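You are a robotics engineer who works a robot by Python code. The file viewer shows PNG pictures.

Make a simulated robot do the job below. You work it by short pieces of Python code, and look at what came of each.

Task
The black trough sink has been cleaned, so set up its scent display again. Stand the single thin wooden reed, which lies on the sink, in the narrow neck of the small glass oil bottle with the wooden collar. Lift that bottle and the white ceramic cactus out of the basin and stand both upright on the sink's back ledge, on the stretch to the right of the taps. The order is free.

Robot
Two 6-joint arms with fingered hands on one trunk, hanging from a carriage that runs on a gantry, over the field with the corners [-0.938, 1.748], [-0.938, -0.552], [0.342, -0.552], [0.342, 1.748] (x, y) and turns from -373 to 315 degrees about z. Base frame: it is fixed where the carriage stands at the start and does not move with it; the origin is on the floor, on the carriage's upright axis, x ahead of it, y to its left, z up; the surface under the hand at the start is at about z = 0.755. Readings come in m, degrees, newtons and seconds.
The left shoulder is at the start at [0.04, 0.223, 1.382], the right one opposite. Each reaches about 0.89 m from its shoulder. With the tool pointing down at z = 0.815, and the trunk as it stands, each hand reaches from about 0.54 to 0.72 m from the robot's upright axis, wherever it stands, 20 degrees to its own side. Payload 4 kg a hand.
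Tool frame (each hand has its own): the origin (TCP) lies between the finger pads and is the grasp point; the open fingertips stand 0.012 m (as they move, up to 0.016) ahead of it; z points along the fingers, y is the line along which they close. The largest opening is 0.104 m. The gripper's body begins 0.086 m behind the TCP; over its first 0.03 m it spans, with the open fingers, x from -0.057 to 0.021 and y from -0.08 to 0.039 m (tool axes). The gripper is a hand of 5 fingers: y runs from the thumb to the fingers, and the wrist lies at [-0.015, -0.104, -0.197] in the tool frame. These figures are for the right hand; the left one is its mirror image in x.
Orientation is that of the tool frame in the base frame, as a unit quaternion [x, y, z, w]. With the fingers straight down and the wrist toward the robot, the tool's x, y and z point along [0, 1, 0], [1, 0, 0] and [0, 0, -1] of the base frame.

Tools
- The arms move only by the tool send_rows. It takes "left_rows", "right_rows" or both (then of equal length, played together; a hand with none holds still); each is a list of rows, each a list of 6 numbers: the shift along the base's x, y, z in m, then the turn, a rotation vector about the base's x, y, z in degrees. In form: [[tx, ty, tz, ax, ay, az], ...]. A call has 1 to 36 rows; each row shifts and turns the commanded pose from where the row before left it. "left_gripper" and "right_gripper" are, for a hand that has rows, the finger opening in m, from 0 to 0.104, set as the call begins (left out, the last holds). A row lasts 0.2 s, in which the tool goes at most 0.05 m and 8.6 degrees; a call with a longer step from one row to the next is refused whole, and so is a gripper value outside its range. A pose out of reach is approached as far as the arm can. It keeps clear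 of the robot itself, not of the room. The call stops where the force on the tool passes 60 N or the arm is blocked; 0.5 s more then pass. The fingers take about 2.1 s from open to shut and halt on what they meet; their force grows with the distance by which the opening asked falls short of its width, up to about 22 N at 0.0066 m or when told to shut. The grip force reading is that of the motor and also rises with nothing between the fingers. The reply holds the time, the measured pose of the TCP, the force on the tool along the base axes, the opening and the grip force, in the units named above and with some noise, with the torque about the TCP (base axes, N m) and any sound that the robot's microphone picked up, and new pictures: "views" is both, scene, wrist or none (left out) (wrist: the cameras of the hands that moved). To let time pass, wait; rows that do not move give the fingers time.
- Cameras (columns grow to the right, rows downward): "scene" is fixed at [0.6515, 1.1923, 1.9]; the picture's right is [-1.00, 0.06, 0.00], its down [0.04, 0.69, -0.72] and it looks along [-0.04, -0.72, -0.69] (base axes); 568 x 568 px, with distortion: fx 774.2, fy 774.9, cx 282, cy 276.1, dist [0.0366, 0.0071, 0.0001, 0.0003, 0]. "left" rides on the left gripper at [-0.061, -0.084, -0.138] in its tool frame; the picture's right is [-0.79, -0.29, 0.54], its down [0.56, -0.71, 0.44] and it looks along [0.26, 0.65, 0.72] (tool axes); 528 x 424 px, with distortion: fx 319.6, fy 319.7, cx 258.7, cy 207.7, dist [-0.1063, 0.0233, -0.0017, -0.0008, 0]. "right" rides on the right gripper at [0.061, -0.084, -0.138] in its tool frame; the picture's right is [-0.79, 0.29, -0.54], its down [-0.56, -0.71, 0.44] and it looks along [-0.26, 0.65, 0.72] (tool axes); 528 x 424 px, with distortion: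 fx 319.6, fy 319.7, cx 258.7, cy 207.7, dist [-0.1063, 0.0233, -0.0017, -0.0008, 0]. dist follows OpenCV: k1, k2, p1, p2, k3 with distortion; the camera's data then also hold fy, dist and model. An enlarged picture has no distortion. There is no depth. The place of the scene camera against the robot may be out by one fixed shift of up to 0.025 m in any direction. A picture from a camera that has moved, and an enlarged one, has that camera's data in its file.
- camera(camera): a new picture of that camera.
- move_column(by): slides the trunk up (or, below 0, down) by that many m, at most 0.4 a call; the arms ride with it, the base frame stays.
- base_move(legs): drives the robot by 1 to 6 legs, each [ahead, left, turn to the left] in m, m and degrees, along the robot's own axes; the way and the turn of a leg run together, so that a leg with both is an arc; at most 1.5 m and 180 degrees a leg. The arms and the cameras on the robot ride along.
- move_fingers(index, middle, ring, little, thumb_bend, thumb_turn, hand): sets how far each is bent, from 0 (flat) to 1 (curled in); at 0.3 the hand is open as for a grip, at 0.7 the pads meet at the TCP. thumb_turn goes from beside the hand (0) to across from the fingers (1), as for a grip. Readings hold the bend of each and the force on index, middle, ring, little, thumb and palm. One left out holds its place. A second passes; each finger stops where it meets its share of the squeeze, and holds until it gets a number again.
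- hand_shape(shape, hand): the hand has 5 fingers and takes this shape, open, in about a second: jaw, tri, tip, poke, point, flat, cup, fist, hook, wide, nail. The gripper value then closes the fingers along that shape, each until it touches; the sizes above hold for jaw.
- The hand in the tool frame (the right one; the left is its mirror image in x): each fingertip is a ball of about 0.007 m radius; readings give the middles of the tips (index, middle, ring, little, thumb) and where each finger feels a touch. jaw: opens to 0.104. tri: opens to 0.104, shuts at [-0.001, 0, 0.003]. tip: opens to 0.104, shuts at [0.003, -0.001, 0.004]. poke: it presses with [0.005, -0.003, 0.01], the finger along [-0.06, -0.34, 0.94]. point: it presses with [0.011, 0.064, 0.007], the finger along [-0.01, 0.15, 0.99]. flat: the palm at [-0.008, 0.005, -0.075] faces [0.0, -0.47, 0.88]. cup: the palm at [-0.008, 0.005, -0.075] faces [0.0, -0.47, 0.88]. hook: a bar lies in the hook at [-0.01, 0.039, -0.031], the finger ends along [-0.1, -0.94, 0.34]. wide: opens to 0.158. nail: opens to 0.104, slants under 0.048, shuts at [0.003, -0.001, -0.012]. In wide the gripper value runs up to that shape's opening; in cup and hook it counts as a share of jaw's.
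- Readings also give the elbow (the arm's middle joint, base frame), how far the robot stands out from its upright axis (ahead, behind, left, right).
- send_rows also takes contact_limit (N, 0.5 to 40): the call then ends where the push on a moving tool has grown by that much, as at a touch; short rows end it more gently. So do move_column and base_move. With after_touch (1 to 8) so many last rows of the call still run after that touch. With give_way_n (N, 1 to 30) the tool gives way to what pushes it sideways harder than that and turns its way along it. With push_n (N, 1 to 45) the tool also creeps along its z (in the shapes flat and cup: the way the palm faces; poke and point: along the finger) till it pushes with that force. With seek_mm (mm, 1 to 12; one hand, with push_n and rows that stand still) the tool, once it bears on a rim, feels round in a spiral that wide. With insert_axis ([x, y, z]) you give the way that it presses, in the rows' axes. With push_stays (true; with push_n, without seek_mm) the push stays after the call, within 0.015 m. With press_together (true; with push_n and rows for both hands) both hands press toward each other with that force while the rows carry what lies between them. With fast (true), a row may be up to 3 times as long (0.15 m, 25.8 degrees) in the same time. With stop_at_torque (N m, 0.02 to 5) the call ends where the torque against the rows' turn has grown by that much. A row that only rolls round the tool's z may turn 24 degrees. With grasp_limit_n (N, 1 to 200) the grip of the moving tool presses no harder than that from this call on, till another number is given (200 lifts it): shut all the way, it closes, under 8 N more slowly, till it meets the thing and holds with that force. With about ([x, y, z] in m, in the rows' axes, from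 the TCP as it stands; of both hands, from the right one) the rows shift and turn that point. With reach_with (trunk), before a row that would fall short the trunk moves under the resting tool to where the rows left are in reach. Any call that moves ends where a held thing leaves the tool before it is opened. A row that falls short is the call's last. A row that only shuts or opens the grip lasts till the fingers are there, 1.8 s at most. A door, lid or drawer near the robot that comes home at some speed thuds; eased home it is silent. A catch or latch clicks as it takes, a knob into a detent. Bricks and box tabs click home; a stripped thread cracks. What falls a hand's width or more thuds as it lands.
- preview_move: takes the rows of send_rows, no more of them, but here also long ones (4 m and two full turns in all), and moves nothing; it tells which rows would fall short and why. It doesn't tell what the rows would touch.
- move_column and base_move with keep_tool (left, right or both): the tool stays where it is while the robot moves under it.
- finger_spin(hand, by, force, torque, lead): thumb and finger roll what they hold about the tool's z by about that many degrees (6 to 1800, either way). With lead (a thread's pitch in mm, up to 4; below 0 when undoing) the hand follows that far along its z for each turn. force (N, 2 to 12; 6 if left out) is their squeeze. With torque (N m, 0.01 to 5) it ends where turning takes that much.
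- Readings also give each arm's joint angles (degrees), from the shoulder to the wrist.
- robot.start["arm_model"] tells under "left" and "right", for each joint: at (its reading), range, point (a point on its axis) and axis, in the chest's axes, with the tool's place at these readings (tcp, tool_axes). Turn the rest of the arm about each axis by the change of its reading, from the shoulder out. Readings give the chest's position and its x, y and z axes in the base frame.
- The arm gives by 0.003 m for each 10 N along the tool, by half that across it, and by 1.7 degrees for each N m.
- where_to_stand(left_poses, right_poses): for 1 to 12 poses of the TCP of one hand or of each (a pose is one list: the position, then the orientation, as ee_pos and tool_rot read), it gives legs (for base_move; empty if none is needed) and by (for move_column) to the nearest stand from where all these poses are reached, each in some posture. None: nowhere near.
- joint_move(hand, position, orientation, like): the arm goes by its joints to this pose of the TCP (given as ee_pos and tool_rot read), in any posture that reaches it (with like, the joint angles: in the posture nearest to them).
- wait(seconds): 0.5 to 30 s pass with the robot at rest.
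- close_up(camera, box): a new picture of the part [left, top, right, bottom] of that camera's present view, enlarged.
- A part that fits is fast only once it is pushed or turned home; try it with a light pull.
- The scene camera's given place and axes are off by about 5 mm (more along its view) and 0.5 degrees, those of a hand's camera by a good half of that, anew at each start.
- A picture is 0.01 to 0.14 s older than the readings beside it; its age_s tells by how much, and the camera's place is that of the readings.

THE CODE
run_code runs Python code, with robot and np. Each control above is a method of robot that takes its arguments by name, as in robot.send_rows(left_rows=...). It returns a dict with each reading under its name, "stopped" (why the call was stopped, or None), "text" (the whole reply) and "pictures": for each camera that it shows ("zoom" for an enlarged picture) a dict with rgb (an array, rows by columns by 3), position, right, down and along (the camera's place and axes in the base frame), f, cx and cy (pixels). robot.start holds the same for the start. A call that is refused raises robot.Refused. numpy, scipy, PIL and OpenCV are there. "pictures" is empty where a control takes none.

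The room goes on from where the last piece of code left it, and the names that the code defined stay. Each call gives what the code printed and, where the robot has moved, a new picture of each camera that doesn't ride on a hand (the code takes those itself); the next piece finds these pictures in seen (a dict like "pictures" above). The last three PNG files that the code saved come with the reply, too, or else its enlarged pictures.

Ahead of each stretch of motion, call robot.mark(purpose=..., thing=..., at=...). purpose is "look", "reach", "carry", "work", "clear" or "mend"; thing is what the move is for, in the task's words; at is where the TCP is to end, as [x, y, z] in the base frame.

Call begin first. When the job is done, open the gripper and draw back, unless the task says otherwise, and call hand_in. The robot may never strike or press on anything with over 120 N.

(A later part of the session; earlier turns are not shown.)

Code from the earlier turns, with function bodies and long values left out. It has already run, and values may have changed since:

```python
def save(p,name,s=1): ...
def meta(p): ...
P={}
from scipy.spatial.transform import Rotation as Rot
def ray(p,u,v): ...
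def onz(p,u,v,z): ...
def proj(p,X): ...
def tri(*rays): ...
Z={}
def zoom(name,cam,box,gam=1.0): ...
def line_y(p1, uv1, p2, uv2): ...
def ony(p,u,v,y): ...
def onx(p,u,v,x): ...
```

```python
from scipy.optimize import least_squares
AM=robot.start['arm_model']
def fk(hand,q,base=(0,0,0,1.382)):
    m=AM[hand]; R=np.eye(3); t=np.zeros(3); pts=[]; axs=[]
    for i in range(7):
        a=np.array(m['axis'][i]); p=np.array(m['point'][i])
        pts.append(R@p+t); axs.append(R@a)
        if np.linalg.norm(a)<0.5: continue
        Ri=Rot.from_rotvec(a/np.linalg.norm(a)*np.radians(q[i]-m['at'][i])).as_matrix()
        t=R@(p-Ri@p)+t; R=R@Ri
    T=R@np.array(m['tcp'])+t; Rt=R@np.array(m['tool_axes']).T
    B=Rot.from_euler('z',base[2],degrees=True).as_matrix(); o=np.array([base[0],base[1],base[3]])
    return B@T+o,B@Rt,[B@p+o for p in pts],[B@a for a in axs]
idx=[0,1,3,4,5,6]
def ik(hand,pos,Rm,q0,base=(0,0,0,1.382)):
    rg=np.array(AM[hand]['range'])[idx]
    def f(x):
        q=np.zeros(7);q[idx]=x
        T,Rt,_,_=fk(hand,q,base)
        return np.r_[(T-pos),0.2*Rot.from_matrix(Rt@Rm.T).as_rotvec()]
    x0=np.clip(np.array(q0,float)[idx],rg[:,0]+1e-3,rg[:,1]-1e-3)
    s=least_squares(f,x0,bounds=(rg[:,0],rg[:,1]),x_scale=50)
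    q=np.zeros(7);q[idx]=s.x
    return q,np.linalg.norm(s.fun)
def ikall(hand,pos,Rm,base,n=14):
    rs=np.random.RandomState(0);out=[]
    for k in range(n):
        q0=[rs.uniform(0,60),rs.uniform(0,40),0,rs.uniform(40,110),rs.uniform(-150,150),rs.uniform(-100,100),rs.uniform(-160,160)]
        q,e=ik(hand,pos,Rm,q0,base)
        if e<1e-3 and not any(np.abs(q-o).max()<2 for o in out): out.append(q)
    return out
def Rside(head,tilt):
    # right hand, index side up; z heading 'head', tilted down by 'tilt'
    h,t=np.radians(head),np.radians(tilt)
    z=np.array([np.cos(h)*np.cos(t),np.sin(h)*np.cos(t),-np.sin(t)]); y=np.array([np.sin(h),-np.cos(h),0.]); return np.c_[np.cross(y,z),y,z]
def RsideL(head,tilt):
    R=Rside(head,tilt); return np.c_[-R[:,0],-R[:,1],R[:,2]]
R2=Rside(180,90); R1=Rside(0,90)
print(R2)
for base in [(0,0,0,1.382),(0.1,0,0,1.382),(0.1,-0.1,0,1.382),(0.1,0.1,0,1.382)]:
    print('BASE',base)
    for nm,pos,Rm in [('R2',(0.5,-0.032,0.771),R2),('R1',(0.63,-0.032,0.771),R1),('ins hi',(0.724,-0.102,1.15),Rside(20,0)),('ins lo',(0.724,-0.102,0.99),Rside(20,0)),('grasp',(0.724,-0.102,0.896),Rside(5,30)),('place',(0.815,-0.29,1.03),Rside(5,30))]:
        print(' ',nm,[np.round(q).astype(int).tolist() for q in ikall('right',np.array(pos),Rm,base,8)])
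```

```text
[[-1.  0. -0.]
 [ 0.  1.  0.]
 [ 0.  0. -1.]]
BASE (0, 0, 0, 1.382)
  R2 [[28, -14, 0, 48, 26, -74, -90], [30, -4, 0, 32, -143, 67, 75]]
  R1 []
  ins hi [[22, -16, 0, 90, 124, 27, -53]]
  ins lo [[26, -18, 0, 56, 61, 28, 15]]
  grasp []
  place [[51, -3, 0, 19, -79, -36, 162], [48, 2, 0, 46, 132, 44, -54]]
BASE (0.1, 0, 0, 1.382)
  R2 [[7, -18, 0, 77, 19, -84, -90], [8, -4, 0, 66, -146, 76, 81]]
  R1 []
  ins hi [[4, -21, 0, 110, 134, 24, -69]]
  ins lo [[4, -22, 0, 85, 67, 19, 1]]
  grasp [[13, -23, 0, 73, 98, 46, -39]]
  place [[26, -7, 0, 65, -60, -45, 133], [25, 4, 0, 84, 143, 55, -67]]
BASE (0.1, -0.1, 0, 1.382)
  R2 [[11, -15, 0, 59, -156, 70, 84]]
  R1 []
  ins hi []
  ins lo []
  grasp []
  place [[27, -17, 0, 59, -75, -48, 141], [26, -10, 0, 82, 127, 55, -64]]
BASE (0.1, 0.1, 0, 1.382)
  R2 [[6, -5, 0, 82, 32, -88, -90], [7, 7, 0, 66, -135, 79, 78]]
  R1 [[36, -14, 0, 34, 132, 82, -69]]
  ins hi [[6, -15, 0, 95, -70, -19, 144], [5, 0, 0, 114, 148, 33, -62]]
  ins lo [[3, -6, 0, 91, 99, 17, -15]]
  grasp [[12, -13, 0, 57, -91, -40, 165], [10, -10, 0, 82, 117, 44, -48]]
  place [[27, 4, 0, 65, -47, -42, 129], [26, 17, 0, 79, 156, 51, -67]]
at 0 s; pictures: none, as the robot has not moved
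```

```python
from scipy.spatial.transform import Slerp, RotationSpline
from scipy.interpolate import CubicSpline, PchipInterpolator
def state():
    r=robot.camera(camera='scene'); return r
def pose(r,hand): return np.array(r[hand+'_ee_pos']),Rot.from_quat(r[hand+'_tool_rot']).as_matrix()
def path(wps,vs=0.035,ws=7.0,ease=True,nmin=2):
    """smooth path through (pos,R) waypoints -> list of poses (start excluded)"""
    ps=np.array([w[0] for w in wps],float); Rs=Rot.from_matrix(np.array([w[1] for w in wps]))
    d=[max(np.linalg.norm(ps[i+1]-ps[i])/vs,np.degrees((Rs[i+1]*Rs[i].inv()).magnitude())/ws,1e-3) for i in range(len(ps)-1)]
    t=np.r_[0,np.cumsum(d)]
    cp=PchipInterpolator(t,ps); sl=Slerp(t,Rs)
    tt=np.linspace(0,t[-1],400); pp=cp(tt); rr=sl(tt)
    ds=np.maximum(np.linalg.norm(np.diff(pp,axis=0),axis=1)/vs,np.degrees((rr[1:]*rr[:-1].inv()).magnitude())/ws)+1e-9
    s=np.r_[0,np.cumsum(ds)]
    n=max(nmin,int(np.ceil(s[-1]+(2 if ease else 0))))
    w=np.ones(n)
    if ease and n>=5: w[0]=w[-1]=0.35; w[1]=w[-2]=0.7
    sk=np.cumsum(w)/w.sum()*s[-1]; tk=np.clip(np.interp(sk,s,tt),0,t[-1])
    return [(cp(x),sl(x).as_matrix()) for x in tk]
def rows_of(p0,R0,poses):
    out=[]
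    for p,R in poses:
        out.append(np.r_[p-p0,np.degrees(Rot.from_matrix(R@R0.T).as_rotvec())].round(5).tolist()); p0,R0=p,R
    return out
# room as boxes (lo,hi) and capsules
BOX={'floor':([0.3,-0.47,0.6],[0.9,0.82,0.767]),'ledge':([0.755,-0.47,0.6],[0.9,0.82,0.9]),'wall':([0.89,-2,0],[1,2,2.5]),'splash':([0.877,-0.47,0.6],[0.9,0.82,0.92]),
 'mirror':([0.843,-0.55,1.225],[0.9,0.85,2.2]),'rim':([0.32,-0.47,0.6],[0.365,0.82,0.92]),'slope':([0.36,-0.47,0.6],[0.405,0.82,0.87]),'towel':([0.30,0.05,0.6],[0.39,0.54,0.945]),
 'endR':([0.32,-0.47,0.6],[0.9,-0.375,0.92]),'endL':([0.32,0.72,0.6],[0.9,0.82,0.92])}
CAP={'spout':([0.89,0.172,1.07],[0.73,0.172,1.07],0.02),'spout2':([0.73,0.172,1.07],[0.68,0.172,1.02],0.02),'tapC':([0.89,0.07,1.07],[0.785,0.07,1.07],0.045),'tapH':([0.89,0.273,1.07],[0.785,0.273,1.07],0.045),
 'bottle':([0.724,-0.102,0.78],[0.724,-0.102,0.9],0.028),'cactus':([0.503,0.597,0.8],[0.503,0.597,0.95],0.06)}
def seg(a,b,r,n=6): return [(a+(b-a)*k/(n-1),r) for k in range(n)]
def body(hand,q,base):
    T,Rt,pts,ax=fk(hand,q,base); sg=1 if hand=='right' else -1
    fe=pts[4]+ax[4]*((pts[5]-pts[4])@ax[4])
    S={'upper':seg(pts[1],pts[3],0.05),'elbow':seg(pts[3],pts[4],0.06,3),'fore':seg(pts[4],fe,0.04),'wrist':seg(fe,pts[5],0.055,3),
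       'hand':seg(pts[5],T+Rt@np.array([-0.015*sg,0,-0.075]),0.045),'cam':[(T+Rt@np.array([0.061*sg,-0.084,-0.138]),0.025)]}
    return S
def clear(S,skip=()):
    best=(9,'','')
    for k,L in S.items():
        for c,r in L:
            for nm,(lo,hi) in BOX.items():
                if nm in skip: continue
                d=np.linalg.norm(np.maximum(np.maximum(np.array(lo)-c,c-np.array(hi)),0))-r
                if d<best[0]: best=(round(float(d),3),k,nm)
            for nm,(a,b,rr) in CAP.items():
                if nm in skip: continue
                a=np.array(a);b=np.array(b);t=np.clip((c-a)@(b-a)/((b-a)@(b-a)),0,1)
                d=np.linalg.norm(c-a-t*(b-a))-r-rr
                if d<best[0]: best=(round(float(d),3),k,nm)
    return best
def sim(hand,poses,q0,base,skip=(),every=1,show=True):
    q=np.array(q0,float)
    for i,(p,R) in enumerate(poses):
        qn,e=ik(hand,p,R,q,base); dq=np.abs(qn-q).max(); q=qn
        if show and (i%every==0 or i==len(poses)-1 or e>1e-3): print(i,p.round(3),np.round(q).astype(int),'dq',round(dq),'err %.4f'%e,clear(body(hand,q,base),skip))
    return q
for base in [(0.1,0.15,0,1.382),(0.1,0.22,0,1.382),(0.15,0.2,0,1.382),(0.12,0.2,-15,1.382)]:
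    print('BASE',base)
    for nm,pos,Rm,q0 in [('R2',(0.5,-0.032,0.771),R2,[6,-5,0,82,32,-88,-90]),('ins hi',(0.724,-0.102,1.16),Rside(0,0),[6,-15,0,95,-70,-39,144]),('ins lo',(0.724,-0.102,0.99),Rside(0,0),[6,-15,0,95,-70,-39,144]),('grasp',(0.724,-0.102,0.896),Rside(0,30),[6,-15,0,95,-70,-39,144]),('place',(0.815,-0.29,1.03),Rside(0,30),[6,-15,0,95,-70,-39,144])]:
        q,e=ik('right',np.array(pos),Rm,q0,base); print(' ',nm,np.round(q).astype(int),round(e,4),clear(body('right',q,base)))
    q,e=ik('left',np.array([0.503,0.597,0.93]),RsideL(0,42),[0,10,0,100,50,-60,-120],base); print('  cactus',np.round(q).astype(int),round(e,4),clear(body('left',q,base),('cactus',)))
```

```text
BASE (0.1, 0.15, 0, 1.382)
  R2 [  6   2   0  82  39 -89 -91] 0.0 (0.027, 'cam', 'slope')
  ins hi [ 10 -14   0  90 -91 -38 163] 0.0 (0.048, 'elbow', 'towel')
  ins lo [  7  -9   0  75 -90 -37 172] 0.0483 (0.024, 'elbow', 'towel')
  grasp [ 13  -9   0  57 -86 -43 165] 0.0 (0.002, 'hand', 'bottle')
  place [ 29   8   0  60 -47 -42 134] 0.0 (0.101, 'elbow', 'rim')
  cactus [ -66  100    0  122   -9  -59 -157] 0.0793 (0.086, 'hand', 'rim')
BASE (0.1, 0.22, 0, 1.382)
  R2 [  7  11   0  80  48 -89 -93] 0.0 (0.027, 'cam', 'slope')
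  ins hi [ 10  -4   0  92 -78 -39 160] 0.0 (0.041, 'elbow', 'towel')
  ins lo [  7  -1   0  76 -82 -36 172] 0.0457 (0.013, 'elbow', 'towel')
  grasp [ 12  -2   0  59 -78 -40 162] 0.0 (-0.0, 'elbow', 'towel')
  place [ 31  15   0  54 -41 -37 133] 0.0 (0.102, 'hand', 'wall')
  cactus [ -66  121    0  131    9  -66 -147] 0.1008 (0.111, 'hand', 'endL')
BASE (0.15, 0.2, 0, 1.382)
  R2 [ -2  10   0  91  47 -89 -91] 0.0 (0.027, 'cam', 'slope')
  ins hi [  2  -8   0 102 -80 -38 157] 0.0 (0.035, 'elbow', 'towel')
  ins lo [ -1  -4   0  84 -85 -36 172] 0.0436 (0.009, 'elbow', 'towel')
  grasp [  3  -5   0  70 -78 -41 159] 0.0 (-0.006, 'elbow', 'towel')
  place [ 20  15   0  72 -37 -44 129] 0.0 (0.09, 'elbow', 'rim')
  cactus [ -66   83    0  128  -19  -59 -169] 0.0925 (0.08, 'hand', 'endL')
BASE (0.12, 0.2, -15, 1.382)
  R2 [  16   -6    0   68   30  -94 -103] 0.0 (0.027, 'cam', 'slope')
  ins hi [ 13 -22   0  83 -97 -25 165] 0.0 (0.056, 'elbow', 'towel')
  ins lo [ 11 -16   0  69 -97 -25 172] 0.0502 (0.014, 'elbow', 'towel')
  grasp [ 18 -15   0  47 -98 -34 168] 0.0 (0.002, 'hand', 'bottle')
  place [ 41  -2   0  39 -59 -30 137] 0.0 (0.102, 'hand', 'wall')
  cactus [ -52   31    0  108  -58  -52 -172] 0.0457 (-0.015, 'wrist', 'towel')
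at 0 s; pictures: none, as the robot has not moved
```

```python
for base in [(0.08,0.1,0,1.382),(0.08,0.15,0,1.382),(0.12,0.13,0,1.382),(0.14,0.13,0,1.43)]:
    print('BASE',base)
    qp=[6,-5,0,90,110,40,-40]
    for nm,pos,Rm,q0 in [('R2',(0.5,-0.032,0.771),R2,[6,-5,0,82,32,-88,-90]),('R2up',(0.5,-0.032,0.98),R2,[6,-5,0,82,32,-88,-90]),('ins hi',(0.724,-0.102,1.16),Rside(0,0),qp),('ins lo',(0.724,-0.102,0.99),Rside(0,0),qp),('grasp',(0.724,-0.102,0.896),Rside(0,30),qp),('lift',(0.724,-0.102,1.07),Rside(0,30),qp),('place',(0.815,-0.29,1.03),Rside(-10,30),qp)]:
        q,e=ik('right',np.array(pos),Rm,q0,base); print(' ',nm,np.round(q).astype(int),round(e,4),clear(body('right',q,base),('bottle',)))
    for hd,tl in [(0,45),(0,60),(-15,60),(0,75)]:
        print('  cactus',hd,tl,[(np.round(q).astype(int).tolist(),clear(body('left',q,base),('cactus',))) for q in ikall('left',np.array([0.503,0.597,0.935]),RsideL(hd,tl),base,8)])
```

```text
BASE (0.08, 0.1, 0, 1.382)
  R2 [ 10  -5   0  78  32 -87 -91] 0.0 (0.027, 'cam', 'slope')
  R2up [  11   -5    0  114   39 -115  -68] 0.015 (0.097, 'elbow', 'rim')
  ins hi [ 11 -19   0 108 108  41 -46] 0.0 (0.092, 'elbow', 'towel')
  ins lo [ 12 -17   0  78  74  41   0] 0.0 (0.05, 'elbow', 'towel')
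  grasp [ 16 -12   0  74 111  49 -41] 0.0 (0.056, 'elbow', 'rim')
  lift [ 16 -15   0 103 125  63 -72] 0.0 (0.099, 'elbow', 'towel')
  place [ 34   8   0  69 135  60 -53] 0.0 (0.1, 'cam', 'mirror')
  cactus 0 45 [([-21, 27, 0, 104, -28, -55, 133], (0.014, 'wrist', 'towel'))]
  cactus 0 60 [([-13, 26, 0, 107, -18, -73, 114], (0.047, 'hand', 'towel'))]
  cactus -15 60 [([-20, 35, 0, 109, -8, -60, 108], (0.054, 'hand', 'towel'))]
  cactus 0 75 [([-4, 23, 0, 103, -15, -88, 98], (0.067, 'elbow', 'towel'))]
BASE (0.08, 0.15, 0, 1.382)
  R2 [ 10   2   0  78  39 -88 -92] 0.0 (0.027, 'cam', 'slope')
  R2up [  11    6    0  115   49 -115  -64] 0.0052 (0.098, 'elbow', 'rim')
  ins hi [ 12  -8   0 109 118  45 -47] 0.0 (0.086, 'elbow', 'towel')
  ins lo [ 11 -10   0  81  83  39  -4] 0.0 (0.041, 'elbow', 'towel')
  grasp [ 15  -5   0  76 119  48 -44] 0.0 (0.05, 'elbow', 'rim')
  lift [ 16  -5   0 105 134  66 -72] 0.0 (0.095, 'elbow', 'rim')
  place [ 35  14   0  66 141  57 -53] 0.0 (0.1, 'cam', 'mirror')
  cactus 0 45 [([-19, 16, 0, 107, -35, -57, 127], (0.016, 'wrist', 'towel'))]
  cactus 0 60 [([-12, 15, 0, 109, -26, -75, 109], (0.047, 'hand', 'towel'))]
  cactus -15 60 [([-17, 24, 0, 112, -15, -65, 102], (0.054, 'hand', 'towel'))]
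  cactus 0 75 [([-3, 14, 0, 105, -24, -90, 95], (0.053, 'elbow', 'towel'))]
BASE (0.12, 0.13, 0, 1.382)
  R2 [  3  -1   0  87  36 -89 -90] 0.0 (0.027, 'cam', 'slope')
  R2up [   4    3    0  123   48 -115  -63] 0.0114 (0.09, 'elbow', 'rim')
  ins hi [  5 -14   0 117 115  42 -50] 0.0 (0.078, 'elbow', 'towel')
  ins lo [  4 -14   0  89  80  37  -5] 0.0 (0.037, 'elbow', 'towel')
  grasp [  7  -9   0  85 117  48 -46] 0.0 (0.043, 'elbow', 'rim')
  lift [  9 -11   0 113 131  65 -75] 0.0 (0.085, 'elbow', 'towel')
  place [ 27  14   0  80 142  63 -55] 0.0 (0.1, 'cam', 'mirror')
  cactus 0 45 [([-28, 23, 0, 110, -33, -56, 135], (0.014, 'wrist', 'towel'))]
  cactus 0 60 [([-20, 22, 0, 114, -22, -74, 115], (0.047, 'hand', 'towel'))]
  cactus -15 60 [([-27, 33, 0, 116, -14, -62, 112], (0.054, 'hand', 'towel'))]
  cactus 0 75 [([-11, 20, 0, 112, -18, -90, 99], (0.063, 'elbow', 'towel'))]
BASE (0.14, 0.13, 0, 1.43)
  R2 [  2  -1   0  78  37 -82 -96] 0.0 (0.027, 'cam', 'slope')
  R2up [   0   -1    0  119   40 -114  -71] 0.0 (0.127, 'elbow', 'rim')
  ins hi [  0 -15   0 114 108  38 -40] 0.0 (0.113, 'elbow', 'towel')
  ins lo [  3 -14   0  80  69  40  10] 0.0 (0.064, 'elbow', 'towel')
  grasp [  6  -9   0  78 110  45 -36] 0.0 (0.06, 'hand', 'ledge')
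  lift [  4 -11   0 111 129  59 -69] 0.0 (0.116, 'elbow', 'towel')
  place [ 23  13   0  78 139  59 -50] 0.0 (0.1, 'cam', 'mirror')
  cactus 0 45 [([-29, 21, 0, 102, -41, -48, 143], (0.012, 'wrist', 'towel')), ([-30, 44, 0, 114, 161, 62, -36], (0.024, 'hand', 'towel'))]
  cactus 0 60 [([-23, 20, 0, 107, -26, -65, 119], (0.047, 'hand', 'towel'))]
  cactus -15 60 [([-29, 28, 0, 109, -19, -53, 114], (0.054, 'hand', 'towel'))]
  cactus 0 75 [([-15, 19, 0, 107, -21, -82, 103], (0.069, 'hand', 'towel'))]
at 0 s; pictures: none, as the robot has not moved
```

```python
base=(0.08,0.15,0,1.382)
Rup=Rot.from_euler('y',0,degrees=True).as_matrix()@Rot.from_euler('x',15,degrees=True).as_matrix()@R2
qa,e=ik('right',np.array([0.53,-0.06,0.96]),Rup,[11,6,0,115,49,-105,-64],base);print(qa.round(),e)
qb,e=ik('right',np.array([0.69,-0.102,1.18]),Rside(0,0),[12,-8,0,109,118,45,-47],base);print(qb.round(),e)
def simj(hand,qa,qb,base,s=0.215,n=15):
    for a in np.linspace(0,1,n):
        q=qa+(qb-qa)*a; T,Rt,_,_=fk(hand,q,base); S=body(hand,q,base)
        tip=T-Rt[:,0]*s
        print(round(a,2),T.round(3),'tip',tip.round(3),clear(S),clear({'reed':seg(T,tip,0.002,10)}))
simj('right',qa,qb,base)
```

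```text
[  14.   19.    0.  100.   73. -102.  -69.] 1.0915101402281915e-08
[  7.  -9.   0. 118. 122.  46. -53.] 7.212137810579012e-09
0.0 [ 0.53 -0.06  0.96] tip [ 0.745 -0.06   0.96 ] (0.105, 'elbow', 'rim') (0.043, 'reed', 'bottle')
0.07 [ 0.561 -0.019  0.983] tip [ 0.774 -0.044  1.001] (0.102, 'elbow', 'rim') (0.086, 'reed', 'bottle')
0.14 [0.59  0.015 1.014] tip [ 0.796 -0.038  1.041] (0.099, 'elbow', 'rim') (0.061, 'reed', 'tapC')
0.21 [0.616 0.04  1.05 ] tip [ 0.813 -0.042  1.078] (0.097, 'elbow', 'rim') (0.046, 'reed', 'tapC')
0.29 [0.639 0.055 1.089] tip [ 0.823 -0.054  1.108] (0.095, 'elbow', 'rim') (0.045, 'reed', 'tapC')
0.36 [0.659 0.06  1.128] tip [ 0.829 -0.072  1.13 ] (0.094, 'elbow', 'rim') (0.057, 'reed', 'tapC')
0.43 [0.676 0.056 1.165] tip [ 0.829 -0.093  1.143] (0.093, 'elbow', 'rim') (0.059, 'reed', 'wall')
0.5 [0.69  0.043 1.196] tip [ 0.825 -0.116  1.145] (0.093, 'elbow', 'rim') (0.063, 'reed', 'wall')
0.57 [0.7   0.023 1.221] tip [ 0.817 -0.136  1.136] (0.093, 'elbow', 'rim') (0.071, 'reed', 'wall')
0.64 [ 0.707 -0.001  1.236] tip [ 0.805 -0.152  1.119] (0.094, 'elbow', 'rim') (0.083, 'reed', 'wall')
0.71 [ 0.71  -0.026  1.242] tip [ 0.788 -0.161  1.094] (0.095, 'elbow', 'rim') (0.1, 'reed', 'wall')
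0.79 [ 0.71  -0.052  1.239] tip [ 0.769 -0.161  1.063] (0.097, 'elbow', 'rim') (0.119, 'reed', 'wall')
0.86 [ 0.707 -0.074  1.226] tip [ 0.746 -0.151  1.029] (0.098, 'elbow', 'towel') (0.11, 'reed', 'bottle')
0.93 [ 0.7   -0.092  1.206] tip [ 0.719 -0.131  0.996] (0.094, 'elbow', 'towel') (0.07, 'reed', 'bottle')
1.0 [ 0.69  -0.102  1.18 ] tip [ 0.69  -0.102  0.965] (0.091, 'elbow', 'towel') (0.043, 'reed', 'bottle')
at 0 s; pictures: none, as the robot has not moved
```

```python
robot.mark(purpose="reach",thing="thin wooden reed",at=[0.503,-0.032,0.771])
r=robot.base_move(legs=[[0.08,0.15,0]])
print(r['text'])
r=robot.hand_shape(shape='nail',hand='right')
print({k:r[k] for k in r if k.startswith('right')})
r=robot.camera(camera='right'); P['r1']=r['pictures']['right']; save(P['r1'],'r1.png',2); print(meta(P['r1']))
r=robot.camera(camera='left'); P['l1']=r['pictures']['left']; save(P['l1'],'l1.png',2); print(meta(P['l1']))
print(r.keys())
```

```text
time: 1.7
left_ee_pos: [0.6263, 0.4483, 1.18]
left_tool_rot: [0.707, 0.707, 0.0, 0.0]
left_ft_force: [0.0, -0.8, -0.4]
left_wrist_torque: [-0.05, -0.03, 0.04]
left_opening: 0.1037
left_grip_force: 0.0
left_shape: jaw
left_bend: [0.3, 0.3, 0.3, 0.3, 0.3, 0.98]
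left_finger forces: [0.1, 0.0, 0.0, 0.0, 0.1, 0.1]
left_fingertips: [[-0.0111, 0.0586, 0.0032], [0.01, 0.0588, 0.0042], [0.0313, 0.0593, 0.0001], [0.055, 0.0545, -0.0182], [0.0004, -0.0585, 0.0024]]
left_joint angles: [35.3, 7.1, 0.0, 115.7, 7.7, -113.9, 3.4]
left_elbow: [0.3403, 0.4096, 1.1199]
right_ee_pos: [0.6627, -0.0698, 0.9818]
right_tool_rot: [0.707, 0.707, 0.0, 0.0]
right_ft_force: [-0.2, -0.4, -0.4]
right_wrist_torque: [0.02, 0.01, -0.04]
right_opening: 0.1035
right_grip_force: 0.0
right_shape: jaw
right_bend: [0.3, 0.3, 0.3, 0.3, 0.3, 0.98]
right_finger forces: [0.1, 0.0, 0.1, 0.1, 0.0, 0.0]
right_fingertips: [[0.0112, 0.0585, 0.0026], [-0.0099, 0.0593, 0.0042], [-0.0307, 0.0595, 0.0002], [-0.055, 0.0552, -0.0176], [-0.0003, -0.0593, 0.0018]]
right_joint angles: [20.5, -8.7, 0.0, 94.8, -8.5, -78.2, -0.7]
right_elbow: [0.2676, -0.0245, 1.074]
trunk travel left (down, up): [-0.555, 0.245]
robot x, y, heading: [0.0762, 0.1481, 0.0]
stands out: [0.659, 0.094, 0.362, 0.286]
chest position: [0.0795, 0.1485, 1.382]
chest axes: [[1.0, 0.0001, 0.0002], [-0.0001, 1.0, 0.0002], [-0.0002, -0.0002, 1.0]]
{'right_ee_pos': [0.6627, -0.0696, 0.9818], 'right_tool_rot': [0.707, 0.707, 0.0, 0.0], 'right_ft_force': [0.4, -0.5, -0.4], 'right_wrist_torque': [0.01, 0.0, -0.01], 'right_opening': 0.0988, 'right_grip_force': 0.1, 'right_shape': 'nail', 'right_bend': [0.32, 0.92, 0.92, 0.93, 0.3, 0.98], 'right_finger forces': [0.0, 0.0, 0.1, 0.1, 0.1, 0.0], 'right_fingertips': [[0.01, 0.0563, 0.0029], [-0.0093, -0.0032, -0.0456], [-0.026, -0.008, -0.0505], [-0.0416, -0.0105, -0.0566], [-0.0003, -0.0593, 0.0018]], 'right_joint angles': [20.5, -8.7, 0.0, 94.8, -8.5, -78.2, -0.7], 'right_elbow': [0.2665, -0.0202, 1.0754]}
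{'position': array([ 0.5794, -0.0081,  1.1188]), 'right': array([ 0.2883, -0.7886,  0.5431]), 'down': array([-0.7052, -0.5585, -0.4367]), 'along': array([ 0.6478, -0.2571, -0.7171]), 'f': 319.6, 'cx': 258.7, 'cy': 207.7, 'fy': 319.7, 'dist': array([-0.1063,  0.0233, -0.0017, -0.0008,  0.    ]), 'model': 'radial', 'age_s': 0.048}
{'position': array([0.5412, 0.3866, 1.3193]), 'right': array([-0.2876, -0.7895, -0.5422]), 'down': array([-0.7073,  0.5568, -0.4356]), 'along': array([ 0.6458,  0.2583, -0.7185]), 'f': 319.6, 'cx': 258.7, 'cy': 207.7, 'fy': 319.7, 'dist': array([-0.1063,  0.0233, -0.0017, -0.0008,  0.    ]), 'model': 'radial', 'age_s': 0.02}
dict_keys(['stopped', 'text', 'taken', 'pictures'])
at 3 s; pictures: scene, r1.png, l1.png
```

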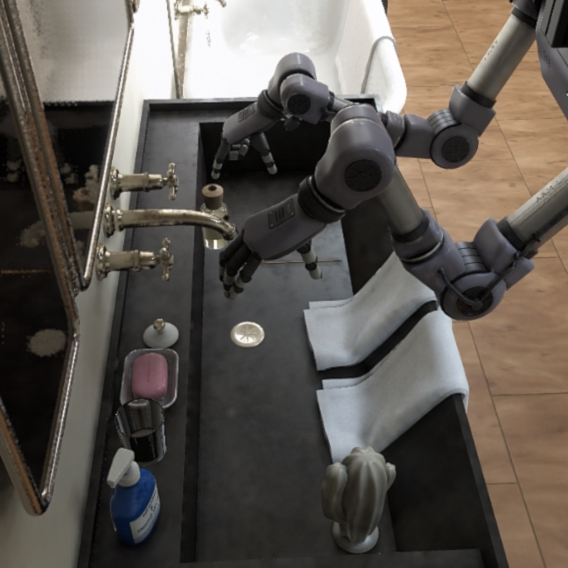

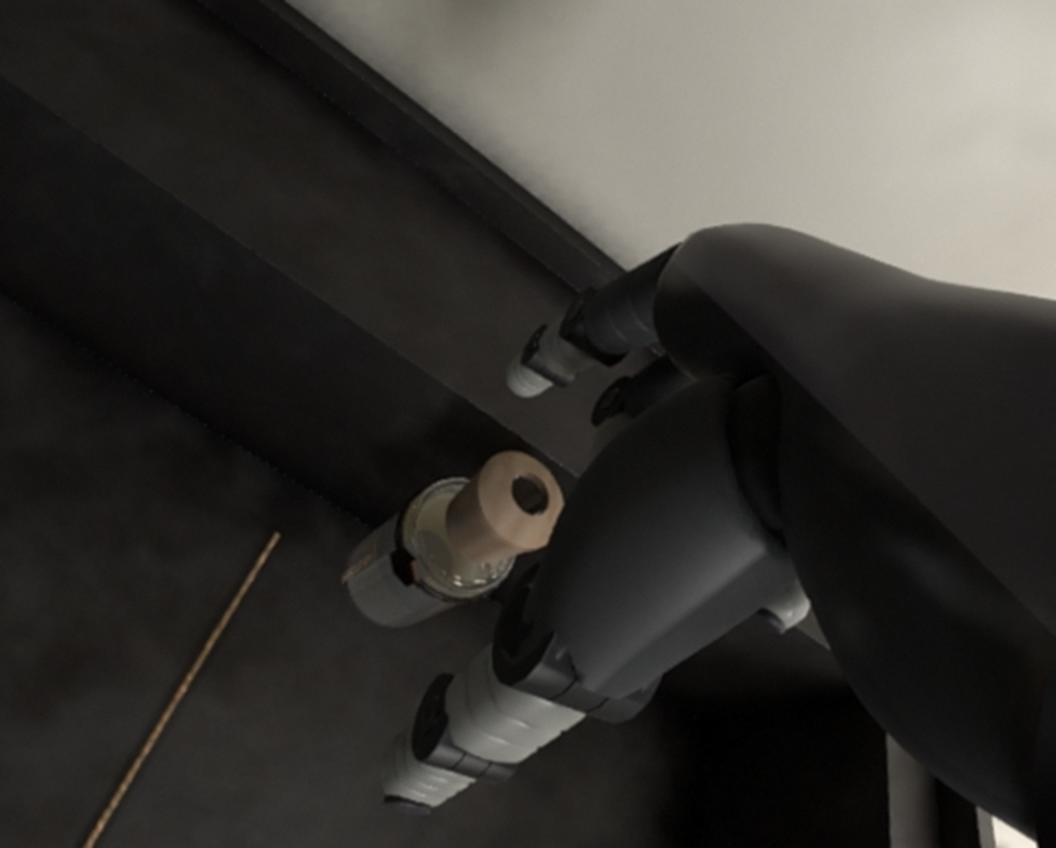

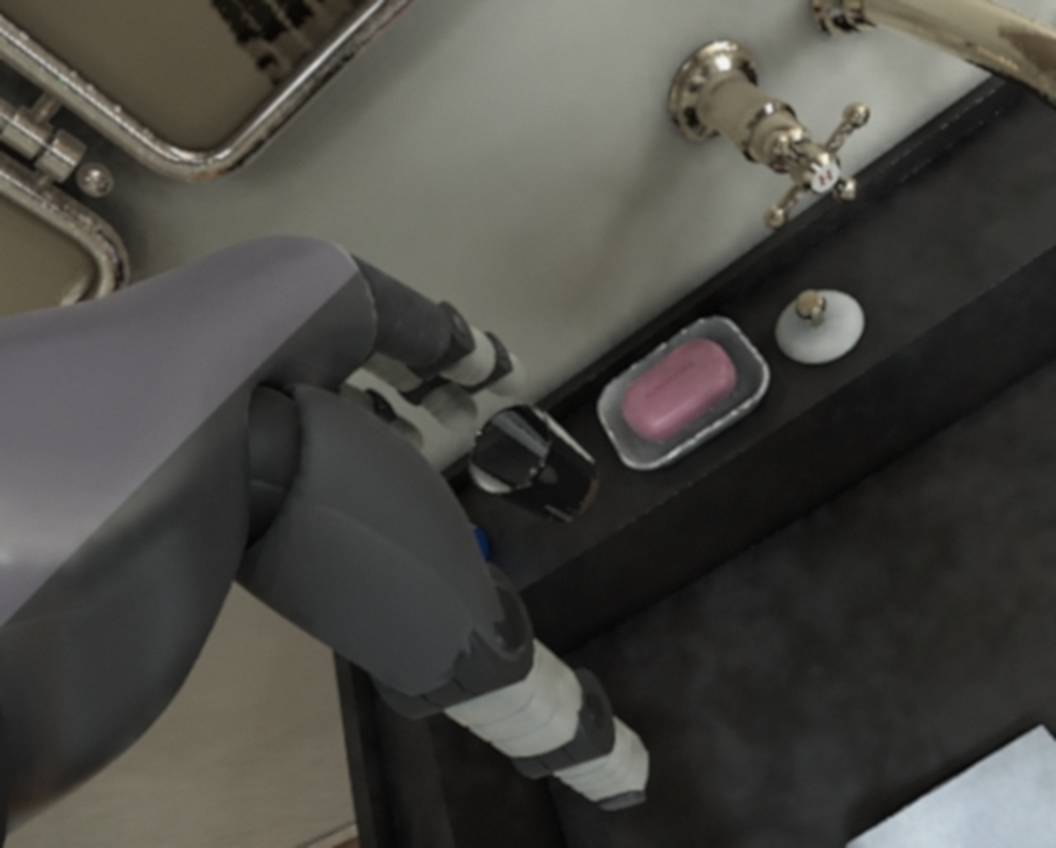

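```python
last=robot.wait(seconds=0.5) if False else None
zoom('r_b1','right',[120,200,300,345],0.7)
print('reed end',tri(ray(P['r1'],277/2-.25,535/2-.25),ray(Z['r_b'],134,239),ray(Z['l_d'],481,56),ray(Z['s_b'],237,495)))
print('hole',tri(ray(P['r1'],530/2-.25,494/2-.25),ray(Z['r_b'],378,97),ray(Z['s_b'],200,134)))
def line_x(p1,uv1,p2,uv2):
    o1,r1=ray(p1,*uv1);o2,r2=ray(p2,*uv2)
    A=np.array([[r1[1],-r2[1]],[r1[2],-r2[2]]]);t=np.linalg.solve(A,[o2[1]-o1[1],o2[2]-o1[2]])
    return o1+t[0]*r1,o2+t[1]*r2
print(line_x(P['r1'],(89/2,845/2),Z['r_b'],(0,352)))
print(onz(P['r1'],89/2,845/2,0.769))
p0=np.array([0.6627,-0.0696,0.9818]);R0=Rot.from_quat([0.707,0.707,0,0]).as_matrix()
base=(0.0795,0.1485,0,1.382)
ps=path([(p0,R0),(np.array([0.55,-0.045,0.92]),Rside(155,90)),(np.array([0.503,-0.032,0.825]),R2)])
q=sim('right',ps,[20.5,-8.7,0,94.8,-8.5,-78.2,-0.7],base)
```

```text
r_b1 (425, 528, 3) {'position': array([ 0.5794, -0.0081,  1.1188]), 'right': array([ 0.2883, -0.7886,  0.5431]), 'down': array([-0.7052, -0.5585, -0.4367]), 'along': array([ 0.6478, -0.2571, -0.7171]), 'f': 899.8, 'cx': 407.5, 'cy': 21.8, 'age_s': 0.048}
reed end (array([ 0.7177, -0.0318,  0.7704]), [0.0029702080467418645, 0.0022885899597207054, 0.0017243692339824104, 0.000795132156608958])
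hole (array([ 0.7255, -0.0999,  0.9206]), [0.0034904481010288413, 0.0026005104136056978, 0.0023005332453071795])
(array([ 0.558 , -0.0307,  0.7605]), array([ 0.6442, -0.0307,  0.7605]))
[ 0.5585 -0.0301  0.769 ]
0 [ 0.659 -0.069  0.982] [ 20  -8   0  96  -7 -79  -3] dq 2 err 0.0000 (0.092, 'elbow', 'towel')
1 [ 0.651 -0.068  0.981] [ 19  -7   0  98  -3 -80  -8] dq 4 err 0.0000 (0.094, 'elbow', 'towel')
2 [ 0.639 -0.065  0.978] [ 18  -6   0 101   3 -82 -14] dq 6 err 0.0000 (0.096, 'elbow', 'rim')
3 [ 0.628 -0.063  0.974] [ 16  -4   0 103   9 -84 -19] dq 6 err 0.0000 (0.094, 'elbow', 'rim')
4 [ 0.616 -0.06   0.969] [ 15  -2   0 104  14 -86 -25] dq 5 err 0.0000 (0.092, 'elbow', 'rim')
5 [ 0.604 -0.058  0.962] [ 14  -1   0 105  19 -87 -30] dq 5 err 0.0000 (0.091, 'elbow', 'rim')
6 [ 0.592 -0.055  0.954] [ 13   1   0 106  24 -89 -36] dq 5 err 0.0000 (0.09, 'elbow', 'rim')
7 [ 0.58  -0.052  0.945] [ 12   2   0 106  29 -91 -41] dq 6 err 0.0000 (0.089, 'elbow', 'rim')
8 [ 0.567 -0.049  0.935] [ 11   3   0 105  33 -92 -47] dq 6 err 0.0000 (0.087, 'elbow', 'rim')
9 [ 0.555 -0.046  0.925] [ 10   4   0 104  36 -94 -53] dq 6 err 0.0000 (0.084, 'elbow', 'rim')
10 [ 0.543 -0.043  0.911] [ 10   4   0 103  38 -96 -59] dq 6 err 0.0000 (0.08, 'elbow', 'rim')
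11 [ 0.53  -0.04   0.888] [  9   3   0 100  40 -97 -67] dq 8 err 0.0000 (0.072, 'elbow', 'rim')
12 [ 0.517 -0.036  0.858] [  9   3   0  95  40 -97 -76] dq 9 err 0.0000 (0.062, 'elbow', 'rim')
13 [ 0.508 -0.033  0.836] [  9   2   0  91  39 -96 -82] dq 6 err 0.0000 (0.055, 'elbow', 'rim')
14 [ 0.503 -0.032  0.825] [  9   2   0  89  39 -96 -85] dq 3 err 0.0000 (0.052, 'elbow', 'rim')
at 3 s; pictures: r_b1.png
```

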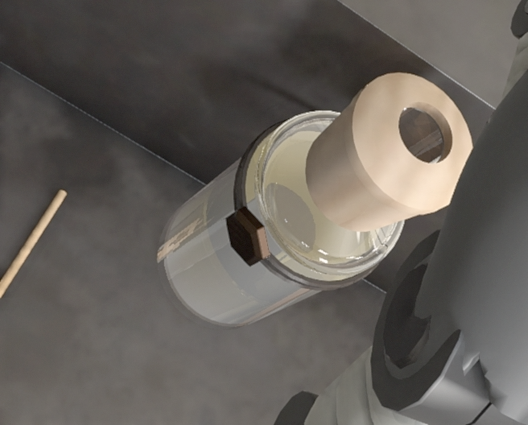

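```python
CMD={}
def brief(r,h):
    print('stopped:',r['stopped'],'| t',r.get('time'))
    for k in ['ee_pos','tool_rot','ft_force','wrist_torque','opening','grip_force','finger forces','fingertips','joint angles']:
        print(' ',k,r.get(h+'_'+k))
    print('  chest',r.get('chest position'))
    for l in r['text'].split('\n'):
        if not l.startswith(('left_','right_','time','trunk','robot x','stands','chest')): print('  >',l)
def go(h,poses,start=None,**kw):
    global last
    p0,R0=start if start is not None else CMD[h]
    rows=rows_of(p0,R0,poses)
    r=robot.send_rows(**{h+'_rows':rows},**kw); last=r
    CMD[h]=poses[-1] if r['stopped'] is None else pose(r,h)
    brief(r,h); return r
CMD['right']=(p0,R0)
robot.mark(purpose="reach",thing="thin wooden reed",at=[0.503,-0.032,0.771])
r=go('right',ps,right_gripper=0.015)
r=robot.camera(camera='right'); P['r2']=r['pictures']['right']; save(P['r2'],'r2.png',2); print(meta(P['r2']))
```

```text
stopped: None | t 6.3
  ee_pos [0.5037, -0.0323, 0.8238]
  tool_rot [0.0, 1.0, 0.0, 0.0]
  ft_force [0.4, 0.2, -0.5]
  wrist_torque [-0.03, 0.01, 0.0]
  opening 0.0154
  grip_force 0.1
  finger forces [0.0, 0.0, 0.1, 0.0, 0.0, 0.1]
  fingertips [[0.0072, 0.014, -0.0119], [-0.0096, -0.0037, -0.0478], [-0.0259, -0.0074, -0.0549], [-0.0415, -0.0097, -0.0625], [-0.0003, -0.0147, -0.0128]]
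  joint angles [9.1, 1.9, 0.0, 88.5, 39.2, -96.1, -85.6]
  chest [0.0796, 0.1489, 1.382]
  > right joints allow a turn about the tool's z of: [70.0, -40.0]
{'position': array([ 0.4442, -0.1178,  0.9619]), 'right': array([0.7874, 0.2893, 0.5443]), 'down': array([ 0.5598, -0.7053, -0.4351]), 'along': array([ 0.2579,  0.6473, -0.7173]), 'f': 319.6, 'cx': 258.7, 'cy': 207.7, 'fy': 319.7, 'dist': array([-0.1063,  0.0233, -0.0017, -0.0008,  0.    ]), 'model': 'radial', 'age_s': 0.019}
at 6 s; pictures: scene, r2.png
```

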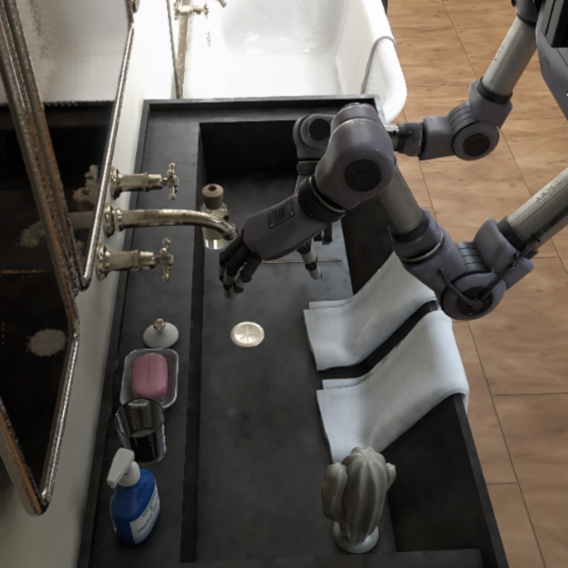

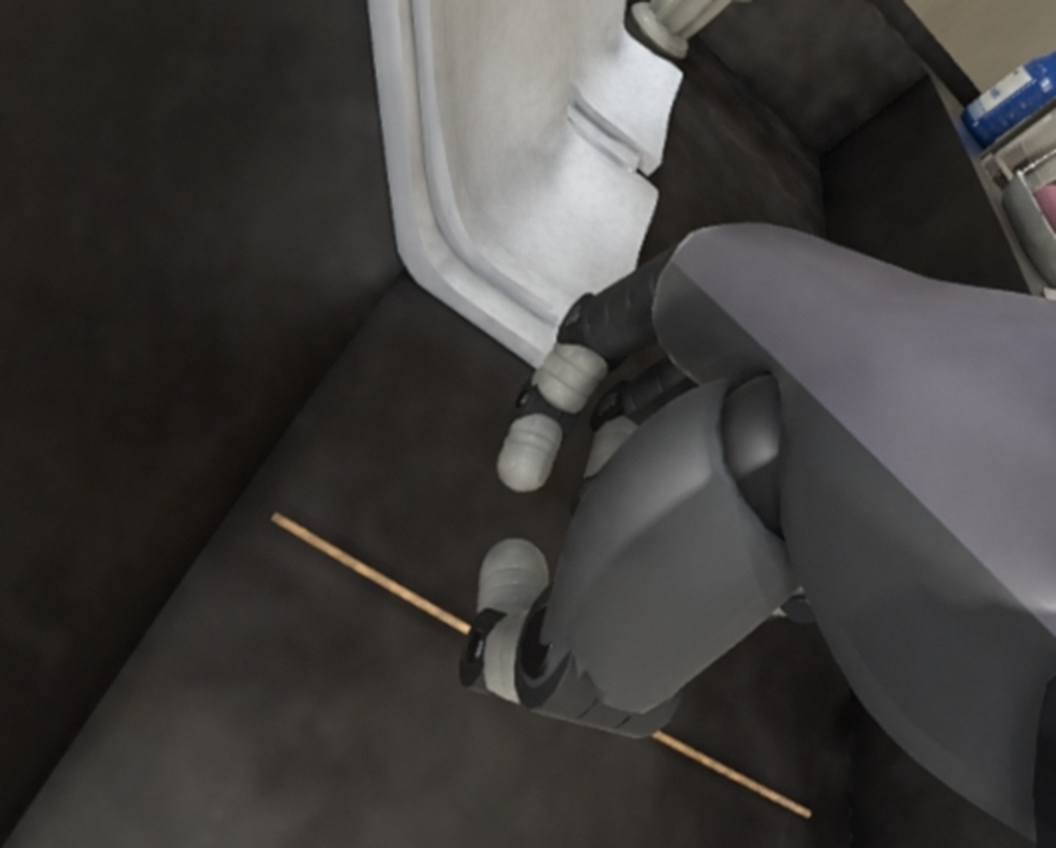

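```python
p=zoom('r_p','right',[120,200,320,360],0.8)
T,Rt=pose(last,'right')
for f in last['right_fingertips']: print('tip px',proj(p,T+Rt@np.array(f)))
print('near end',tri(ray(P['r2'],274/2-.25,516/2-.25),ray(Z['s_r'],518,267)))
print('far end',tri(ray(P['r2'],810/2-.25,815/2-.25),ray(P['r1'],277/2-.25,535/2-.25),ray(Z['r_b'],134,239),ray(Z['l_d'],481,56),ray(Z['s_b'],237,495)))
for z in (0.765,0.77,0.775): print(z,onz(P['r2'],274/2-.25,516/2-.25,z),onz(P['r2'],468/2-.25,628/2-.25,z),onz(P['r2'],656/2-.25,735/2-.25,z),onz(P['r2'],810/2-.25,815/2-.25,z))
print('floor edge',line_y(P['r2'],(100,282),Z['s_r'],(525,190)))
```

```text
r_p (425, 528, 3) {'position': array([ 0.4442, -0.1178,  0.9619]), 'right': array([0.7874, 0.2893, 0.5443]), 'down': array([ 0.5598, -0.7053, -0.4351]), 'along': array([ 0.2579,  0.6473, -0.7173]), 'f': 810.0, 'cx': 367.5, 'cy': 20.0, 'age_s': 0.019}
tip px [373.6355  87.3797]
tip px [540.3485 141.1823]
tip px [640.3569 197.1375]
tip px [745.1748 245.2726]
tip px [364.1136 223.9824]
near end (array([ 0.4532, -0.0351,  0.7662]), [0.0008532159129466543, 0.0008532159129466244])
far end (array([ 0.7181, -0.0327,  0.7672]), [0.0040403822321878145, 0.0038759192869381623, 0.0001760858042343001, 0.002822885291610856, 0.0021861860932911705])
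0.765 [ 0.4524 -0.0345  0.765 ] [ 0.5276 -0.0337  0.765 ] [ 0.6178 -0.0344  0.765 ] [ 0.7143 -0.0336  0.765 ]
0.77 [ 0.4522 -0.0366  0.77  ] [ 0.5255 -0.0359  0.77  ] [ 0.6134 -0.0365  0.77  ] [ 0.7074 -0.0358  0.77  ]
0.775 [ 0.452  -0.0387  0.775 ] [ 0.5234 -0.038   0.775 ] [ 0.609  -0.0386  0.775 ] [ 0.7006 -0.0379  0.775 ]
floor edge (array([ 0.4422, -0.0588,  0.7648]), array([ 0.4422, -0.1033,  0.7648]))
at 6 s; pictures: r_p.png
```

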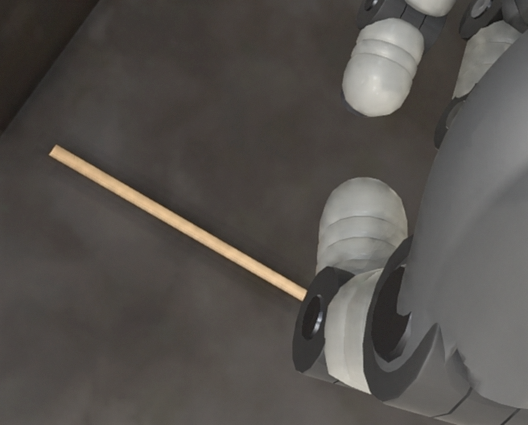

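```python
robot.mark(purpose="reach",thing="thin wooden reed",at=[0.503,-0.034,0.760])
ps=[(np.array([0.503,-0.0335,0.805]),R2),(np.array([0.503,-0.034,0.785]),R2),(np.array([0.503,-0.034,0.773]),R2),(np.array([0.503,-0.034,0.768]),R2)]
r=go('right',ps)
p=zoom('r_p2','right',[160,160,360,320],0.8)
T,Rt=pose(last,'right')
print([proj(p,T+Rt@np.array(f)) for f in last['right_fingertips']])
```

```text
stopped: None | t 7.4
  ee_pos [0.5036, -0.035, 0.7657]
  tool_rot [0.0, 1.0, 0.0, 0.0]
  ft_force [0.2, 0.2, -0.1]
  wrist_torque [-0.02, -0.02, -0.01]
  opening 0.0154
  grip_force 0.1
  finger forces [0.0, 0.0, 0.1, 0.0, 0.0, 0.1]
  fingertips [[0.0072, 0.014, -0.0119], [-0.0096, -0.0037, -0.0478], [-0.0259, -0.0074, -0.0549], [-0.0415, -0.0097, -0.0625], [-0.0003, -0.0147, -0.0128]]
  joint angles [10.9, 1.9, 0.0, 75.7, 38.9, -87.6, -92.5]
  chest [0.0795, 0.1489, 1.382]
  > right joints allow a turn about the tool's z of: [80.0, -90.0]
r_p2 (425, 528, 3) {'position': array([ 0.4419, -0.1192,  0.9047]), 'right': array([0.7879, 0.289 , 0.5437]), 'down': array([ 0.559 , -0.706 , -0.4348]), 'along': array([ 0.2582,  0.6466, -0.7178]), 'f': 822.5, 'cx': 260.1, 'cy': 126.0, 'age_s': 0.032}
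[array([270.8981, 205.9079]), array([440.7655, 263.225 ]), array([542.1748, 320.1736]), array([648.4236, 369.1685]), array([261.8389, 345.6256])]
at 7 s; pictures: scene, r_p2.png
```

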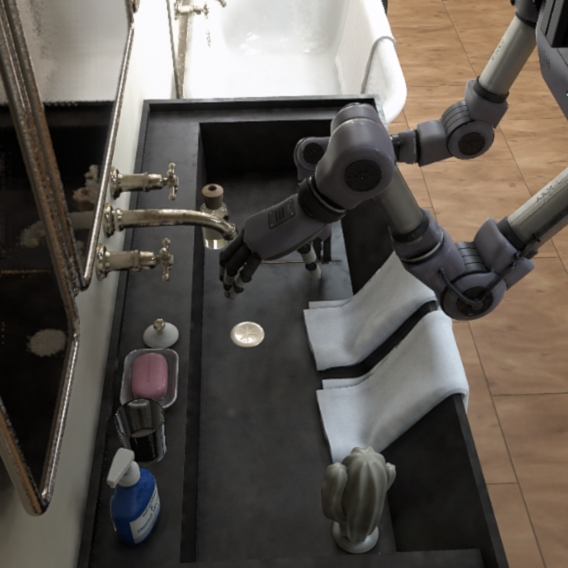

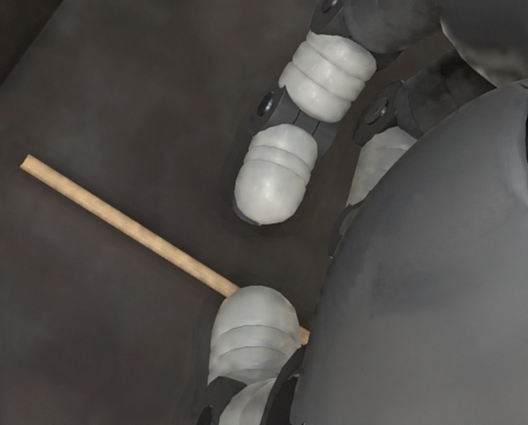

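```python
robot.mark(purpose="reach",thing="thin wooden reed",at=[0.503,-0.034,0.760])
z6=[0,0,0,0,0,0]
r=robot.send_rows(right_rows=[z6]*4,push_n=3); last=r; brief(r,'right')
```

```text
stopped: None | t 8.5
  ee_pos [0.5035, -0.0344, 0.7626]
  tool_rot [0.0, 1.0, 0.0, 0.0]
  ft_force [-0.2, -0.4, 0.0]
  wrist_torque [0.02, 0.03, -0.01]
  opening 0.0154
  grip_force 0.0
  finger forces [0.0, 0.1, 0.0, 0.0, 0.0, 0.0]
  fingertips [[0.0072, 0.014, -0.0119], [-0.0096, -0.0037, -0.0478], [-0.0259, -0.0074, -0.0549], [-0.0415, -0.0097, -0.0625], [-0.0003, -0.0147, -0.0128]]
  joint angles [11.1, 1.9, 0.0, 74.6, 38.9, -86.9, -93.0]
  chest [0.0796, 0.1489, 1.382]
  > right joints allow a turn about the tool's z of: [80.0, -90.0]
at 9 s; pictures: scene
```

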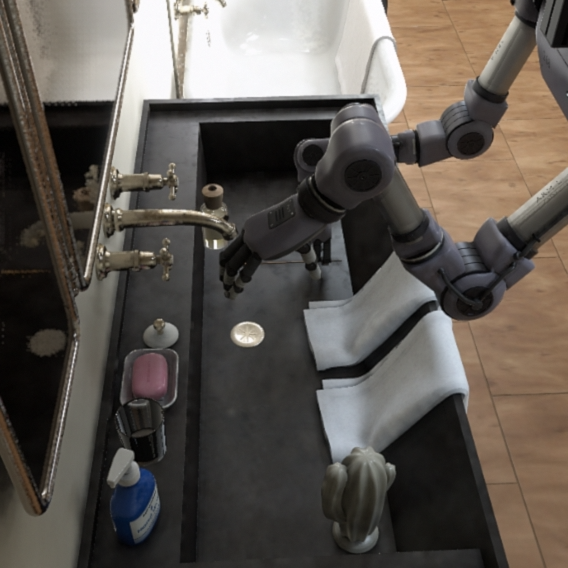

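```python
print(r['text'][-600:])
p=zoom('r_p3','right',[200,190,320,286],0.7)
T,Rt=pose(last,'right')
print([proj(p,T+Rt@np.array(f)) for f in last['right_fingertips']])
zoom('s_p','scene',[285,225,350,290],0.7)
```

```text
es: [0.0, 0.1, 0.0, 0.0, 0.0, 0.0]
right_fingertips: [[0.0072, 0.014, -0.0119], [-0.0096, -0.0037, -0.0478], [-0.0259, -0.0074, -0.0549], [-0.0415, -0.0097, -0.0625], [-0.0003, -0.0147, -0.0128]]
right_joint angles: [11.1, 1.9, 0.0, 74.6, 38.9, -86.9, -93.0]
right_elbow: [0.217, -0.0879, 1.0507]
right joints allow a turn about the tool's z of: [80.0, -90.0]
trunk travel left (down, up): [-0.555, 0.245]
robot x, y, heading: [0.0764, 0.1486, 0.0]
stands out: [0.622, 0.094, 0.362, 0.337]
chest position: [0.0796, 0.1489, 1.382]
chest axes: [[1.0, 0.0001, 0.0], [-0.0001, 1.0, 0.0], [0.0, 0.0, 1.0]]
r_p3 (425, 528, 3) {'position': array([ 0.4424, -0.1193,  0.8999]), 'right': array([0.788 , 0.2897, 0.5433]), 'down': array([ 0.5597, -0.7048, -0.4359]), 'along': array([ 0.2566,  0.6475, -0.7175]), 'f': 1391.2, 'cx': 258.0, 'cy': 78.7, 'age_s': 0.029}
[array([282.8222, 204.0663]), array([573.5928, 298.864 ]), array([746.7191, 395.6717]), array([928.2093, 479.0131]), array([267.9742, 440.5798])]
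s_p (568, 568, 3) {'position': array([0.6515, 1.1923, 1.9   ]), 'right': array([-0.9985,  0.0551,  0.    ]), 'down': array([ 0.0381,  0.6894, -0.7233]), 'along': array([-0.0399, -0.7222, -0.6905]), 'f': 6761.9, 'cx': -25.9, 'cy': 446.0, 'age_s': 0.019}
at 9 s; pictures: r_p3.png, s_p.png
```

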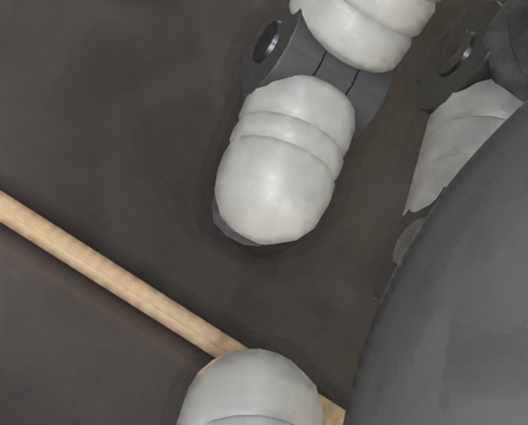

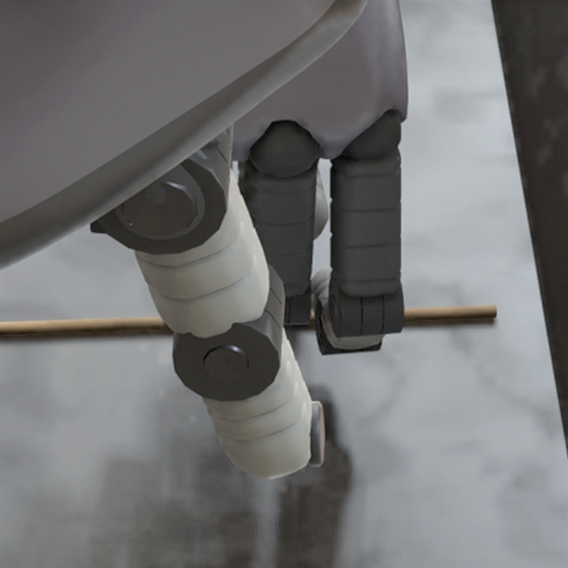

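```python
r=robot.send_rows(right_rows=[z6]*5,push_n=3,push_stays=True); last=r; brief(r,'right')
p=zoom('r_p4','right',[200,190,320,286],0.7)
```

```text
stopped: None | t 9.8
  ee_pos [0.5039, -0.034, 0.7568]
  tool_rot [0.0, 1.0, 0.0, 0.001]
  ft_force [0.2, -0.2, 0.1]
  wrist_torque [0.0, 0.0, 0.03]
  opening 0.0154
  grip_force 0.1
  finger forces [0.0, 0.0, 0.0, 0.0, 0.1, 0.0]
  fingertips [[0.0072, 0.014, -0.0119], [-0.0096, -0.0037, -0.0478], [-0.0259, -0.0074, -0.0549], [-0.0415, -0.0097, -0.0625], [-0.0003, -0.0147, -0.0128]]
  joint angles [11.4, 1.9, 0.0, 73.2, 38.9, -86.0, -93.8]
  chest [0.0796, 0.1489, 1.382]
  > right joints allow a turn about the tool's z of: [80.0, -90.0]
r_p4 (425, 528, 3) {'position': array([ 0.4422, -0.1185,  0.894 ]), 'right': array([0.7876, 0.2899, 0.5437]), 'down': array([ 0.5601, -0.7048, -0.4356]), 'along': array([ 0.2569,  0.6475, -0.7174]), 'f': 1391.2, 'cx': 258.0, 'cy': 78.7, 'age_s': 0.025}
at 10 s; pictures: scene, r_p4.png
```

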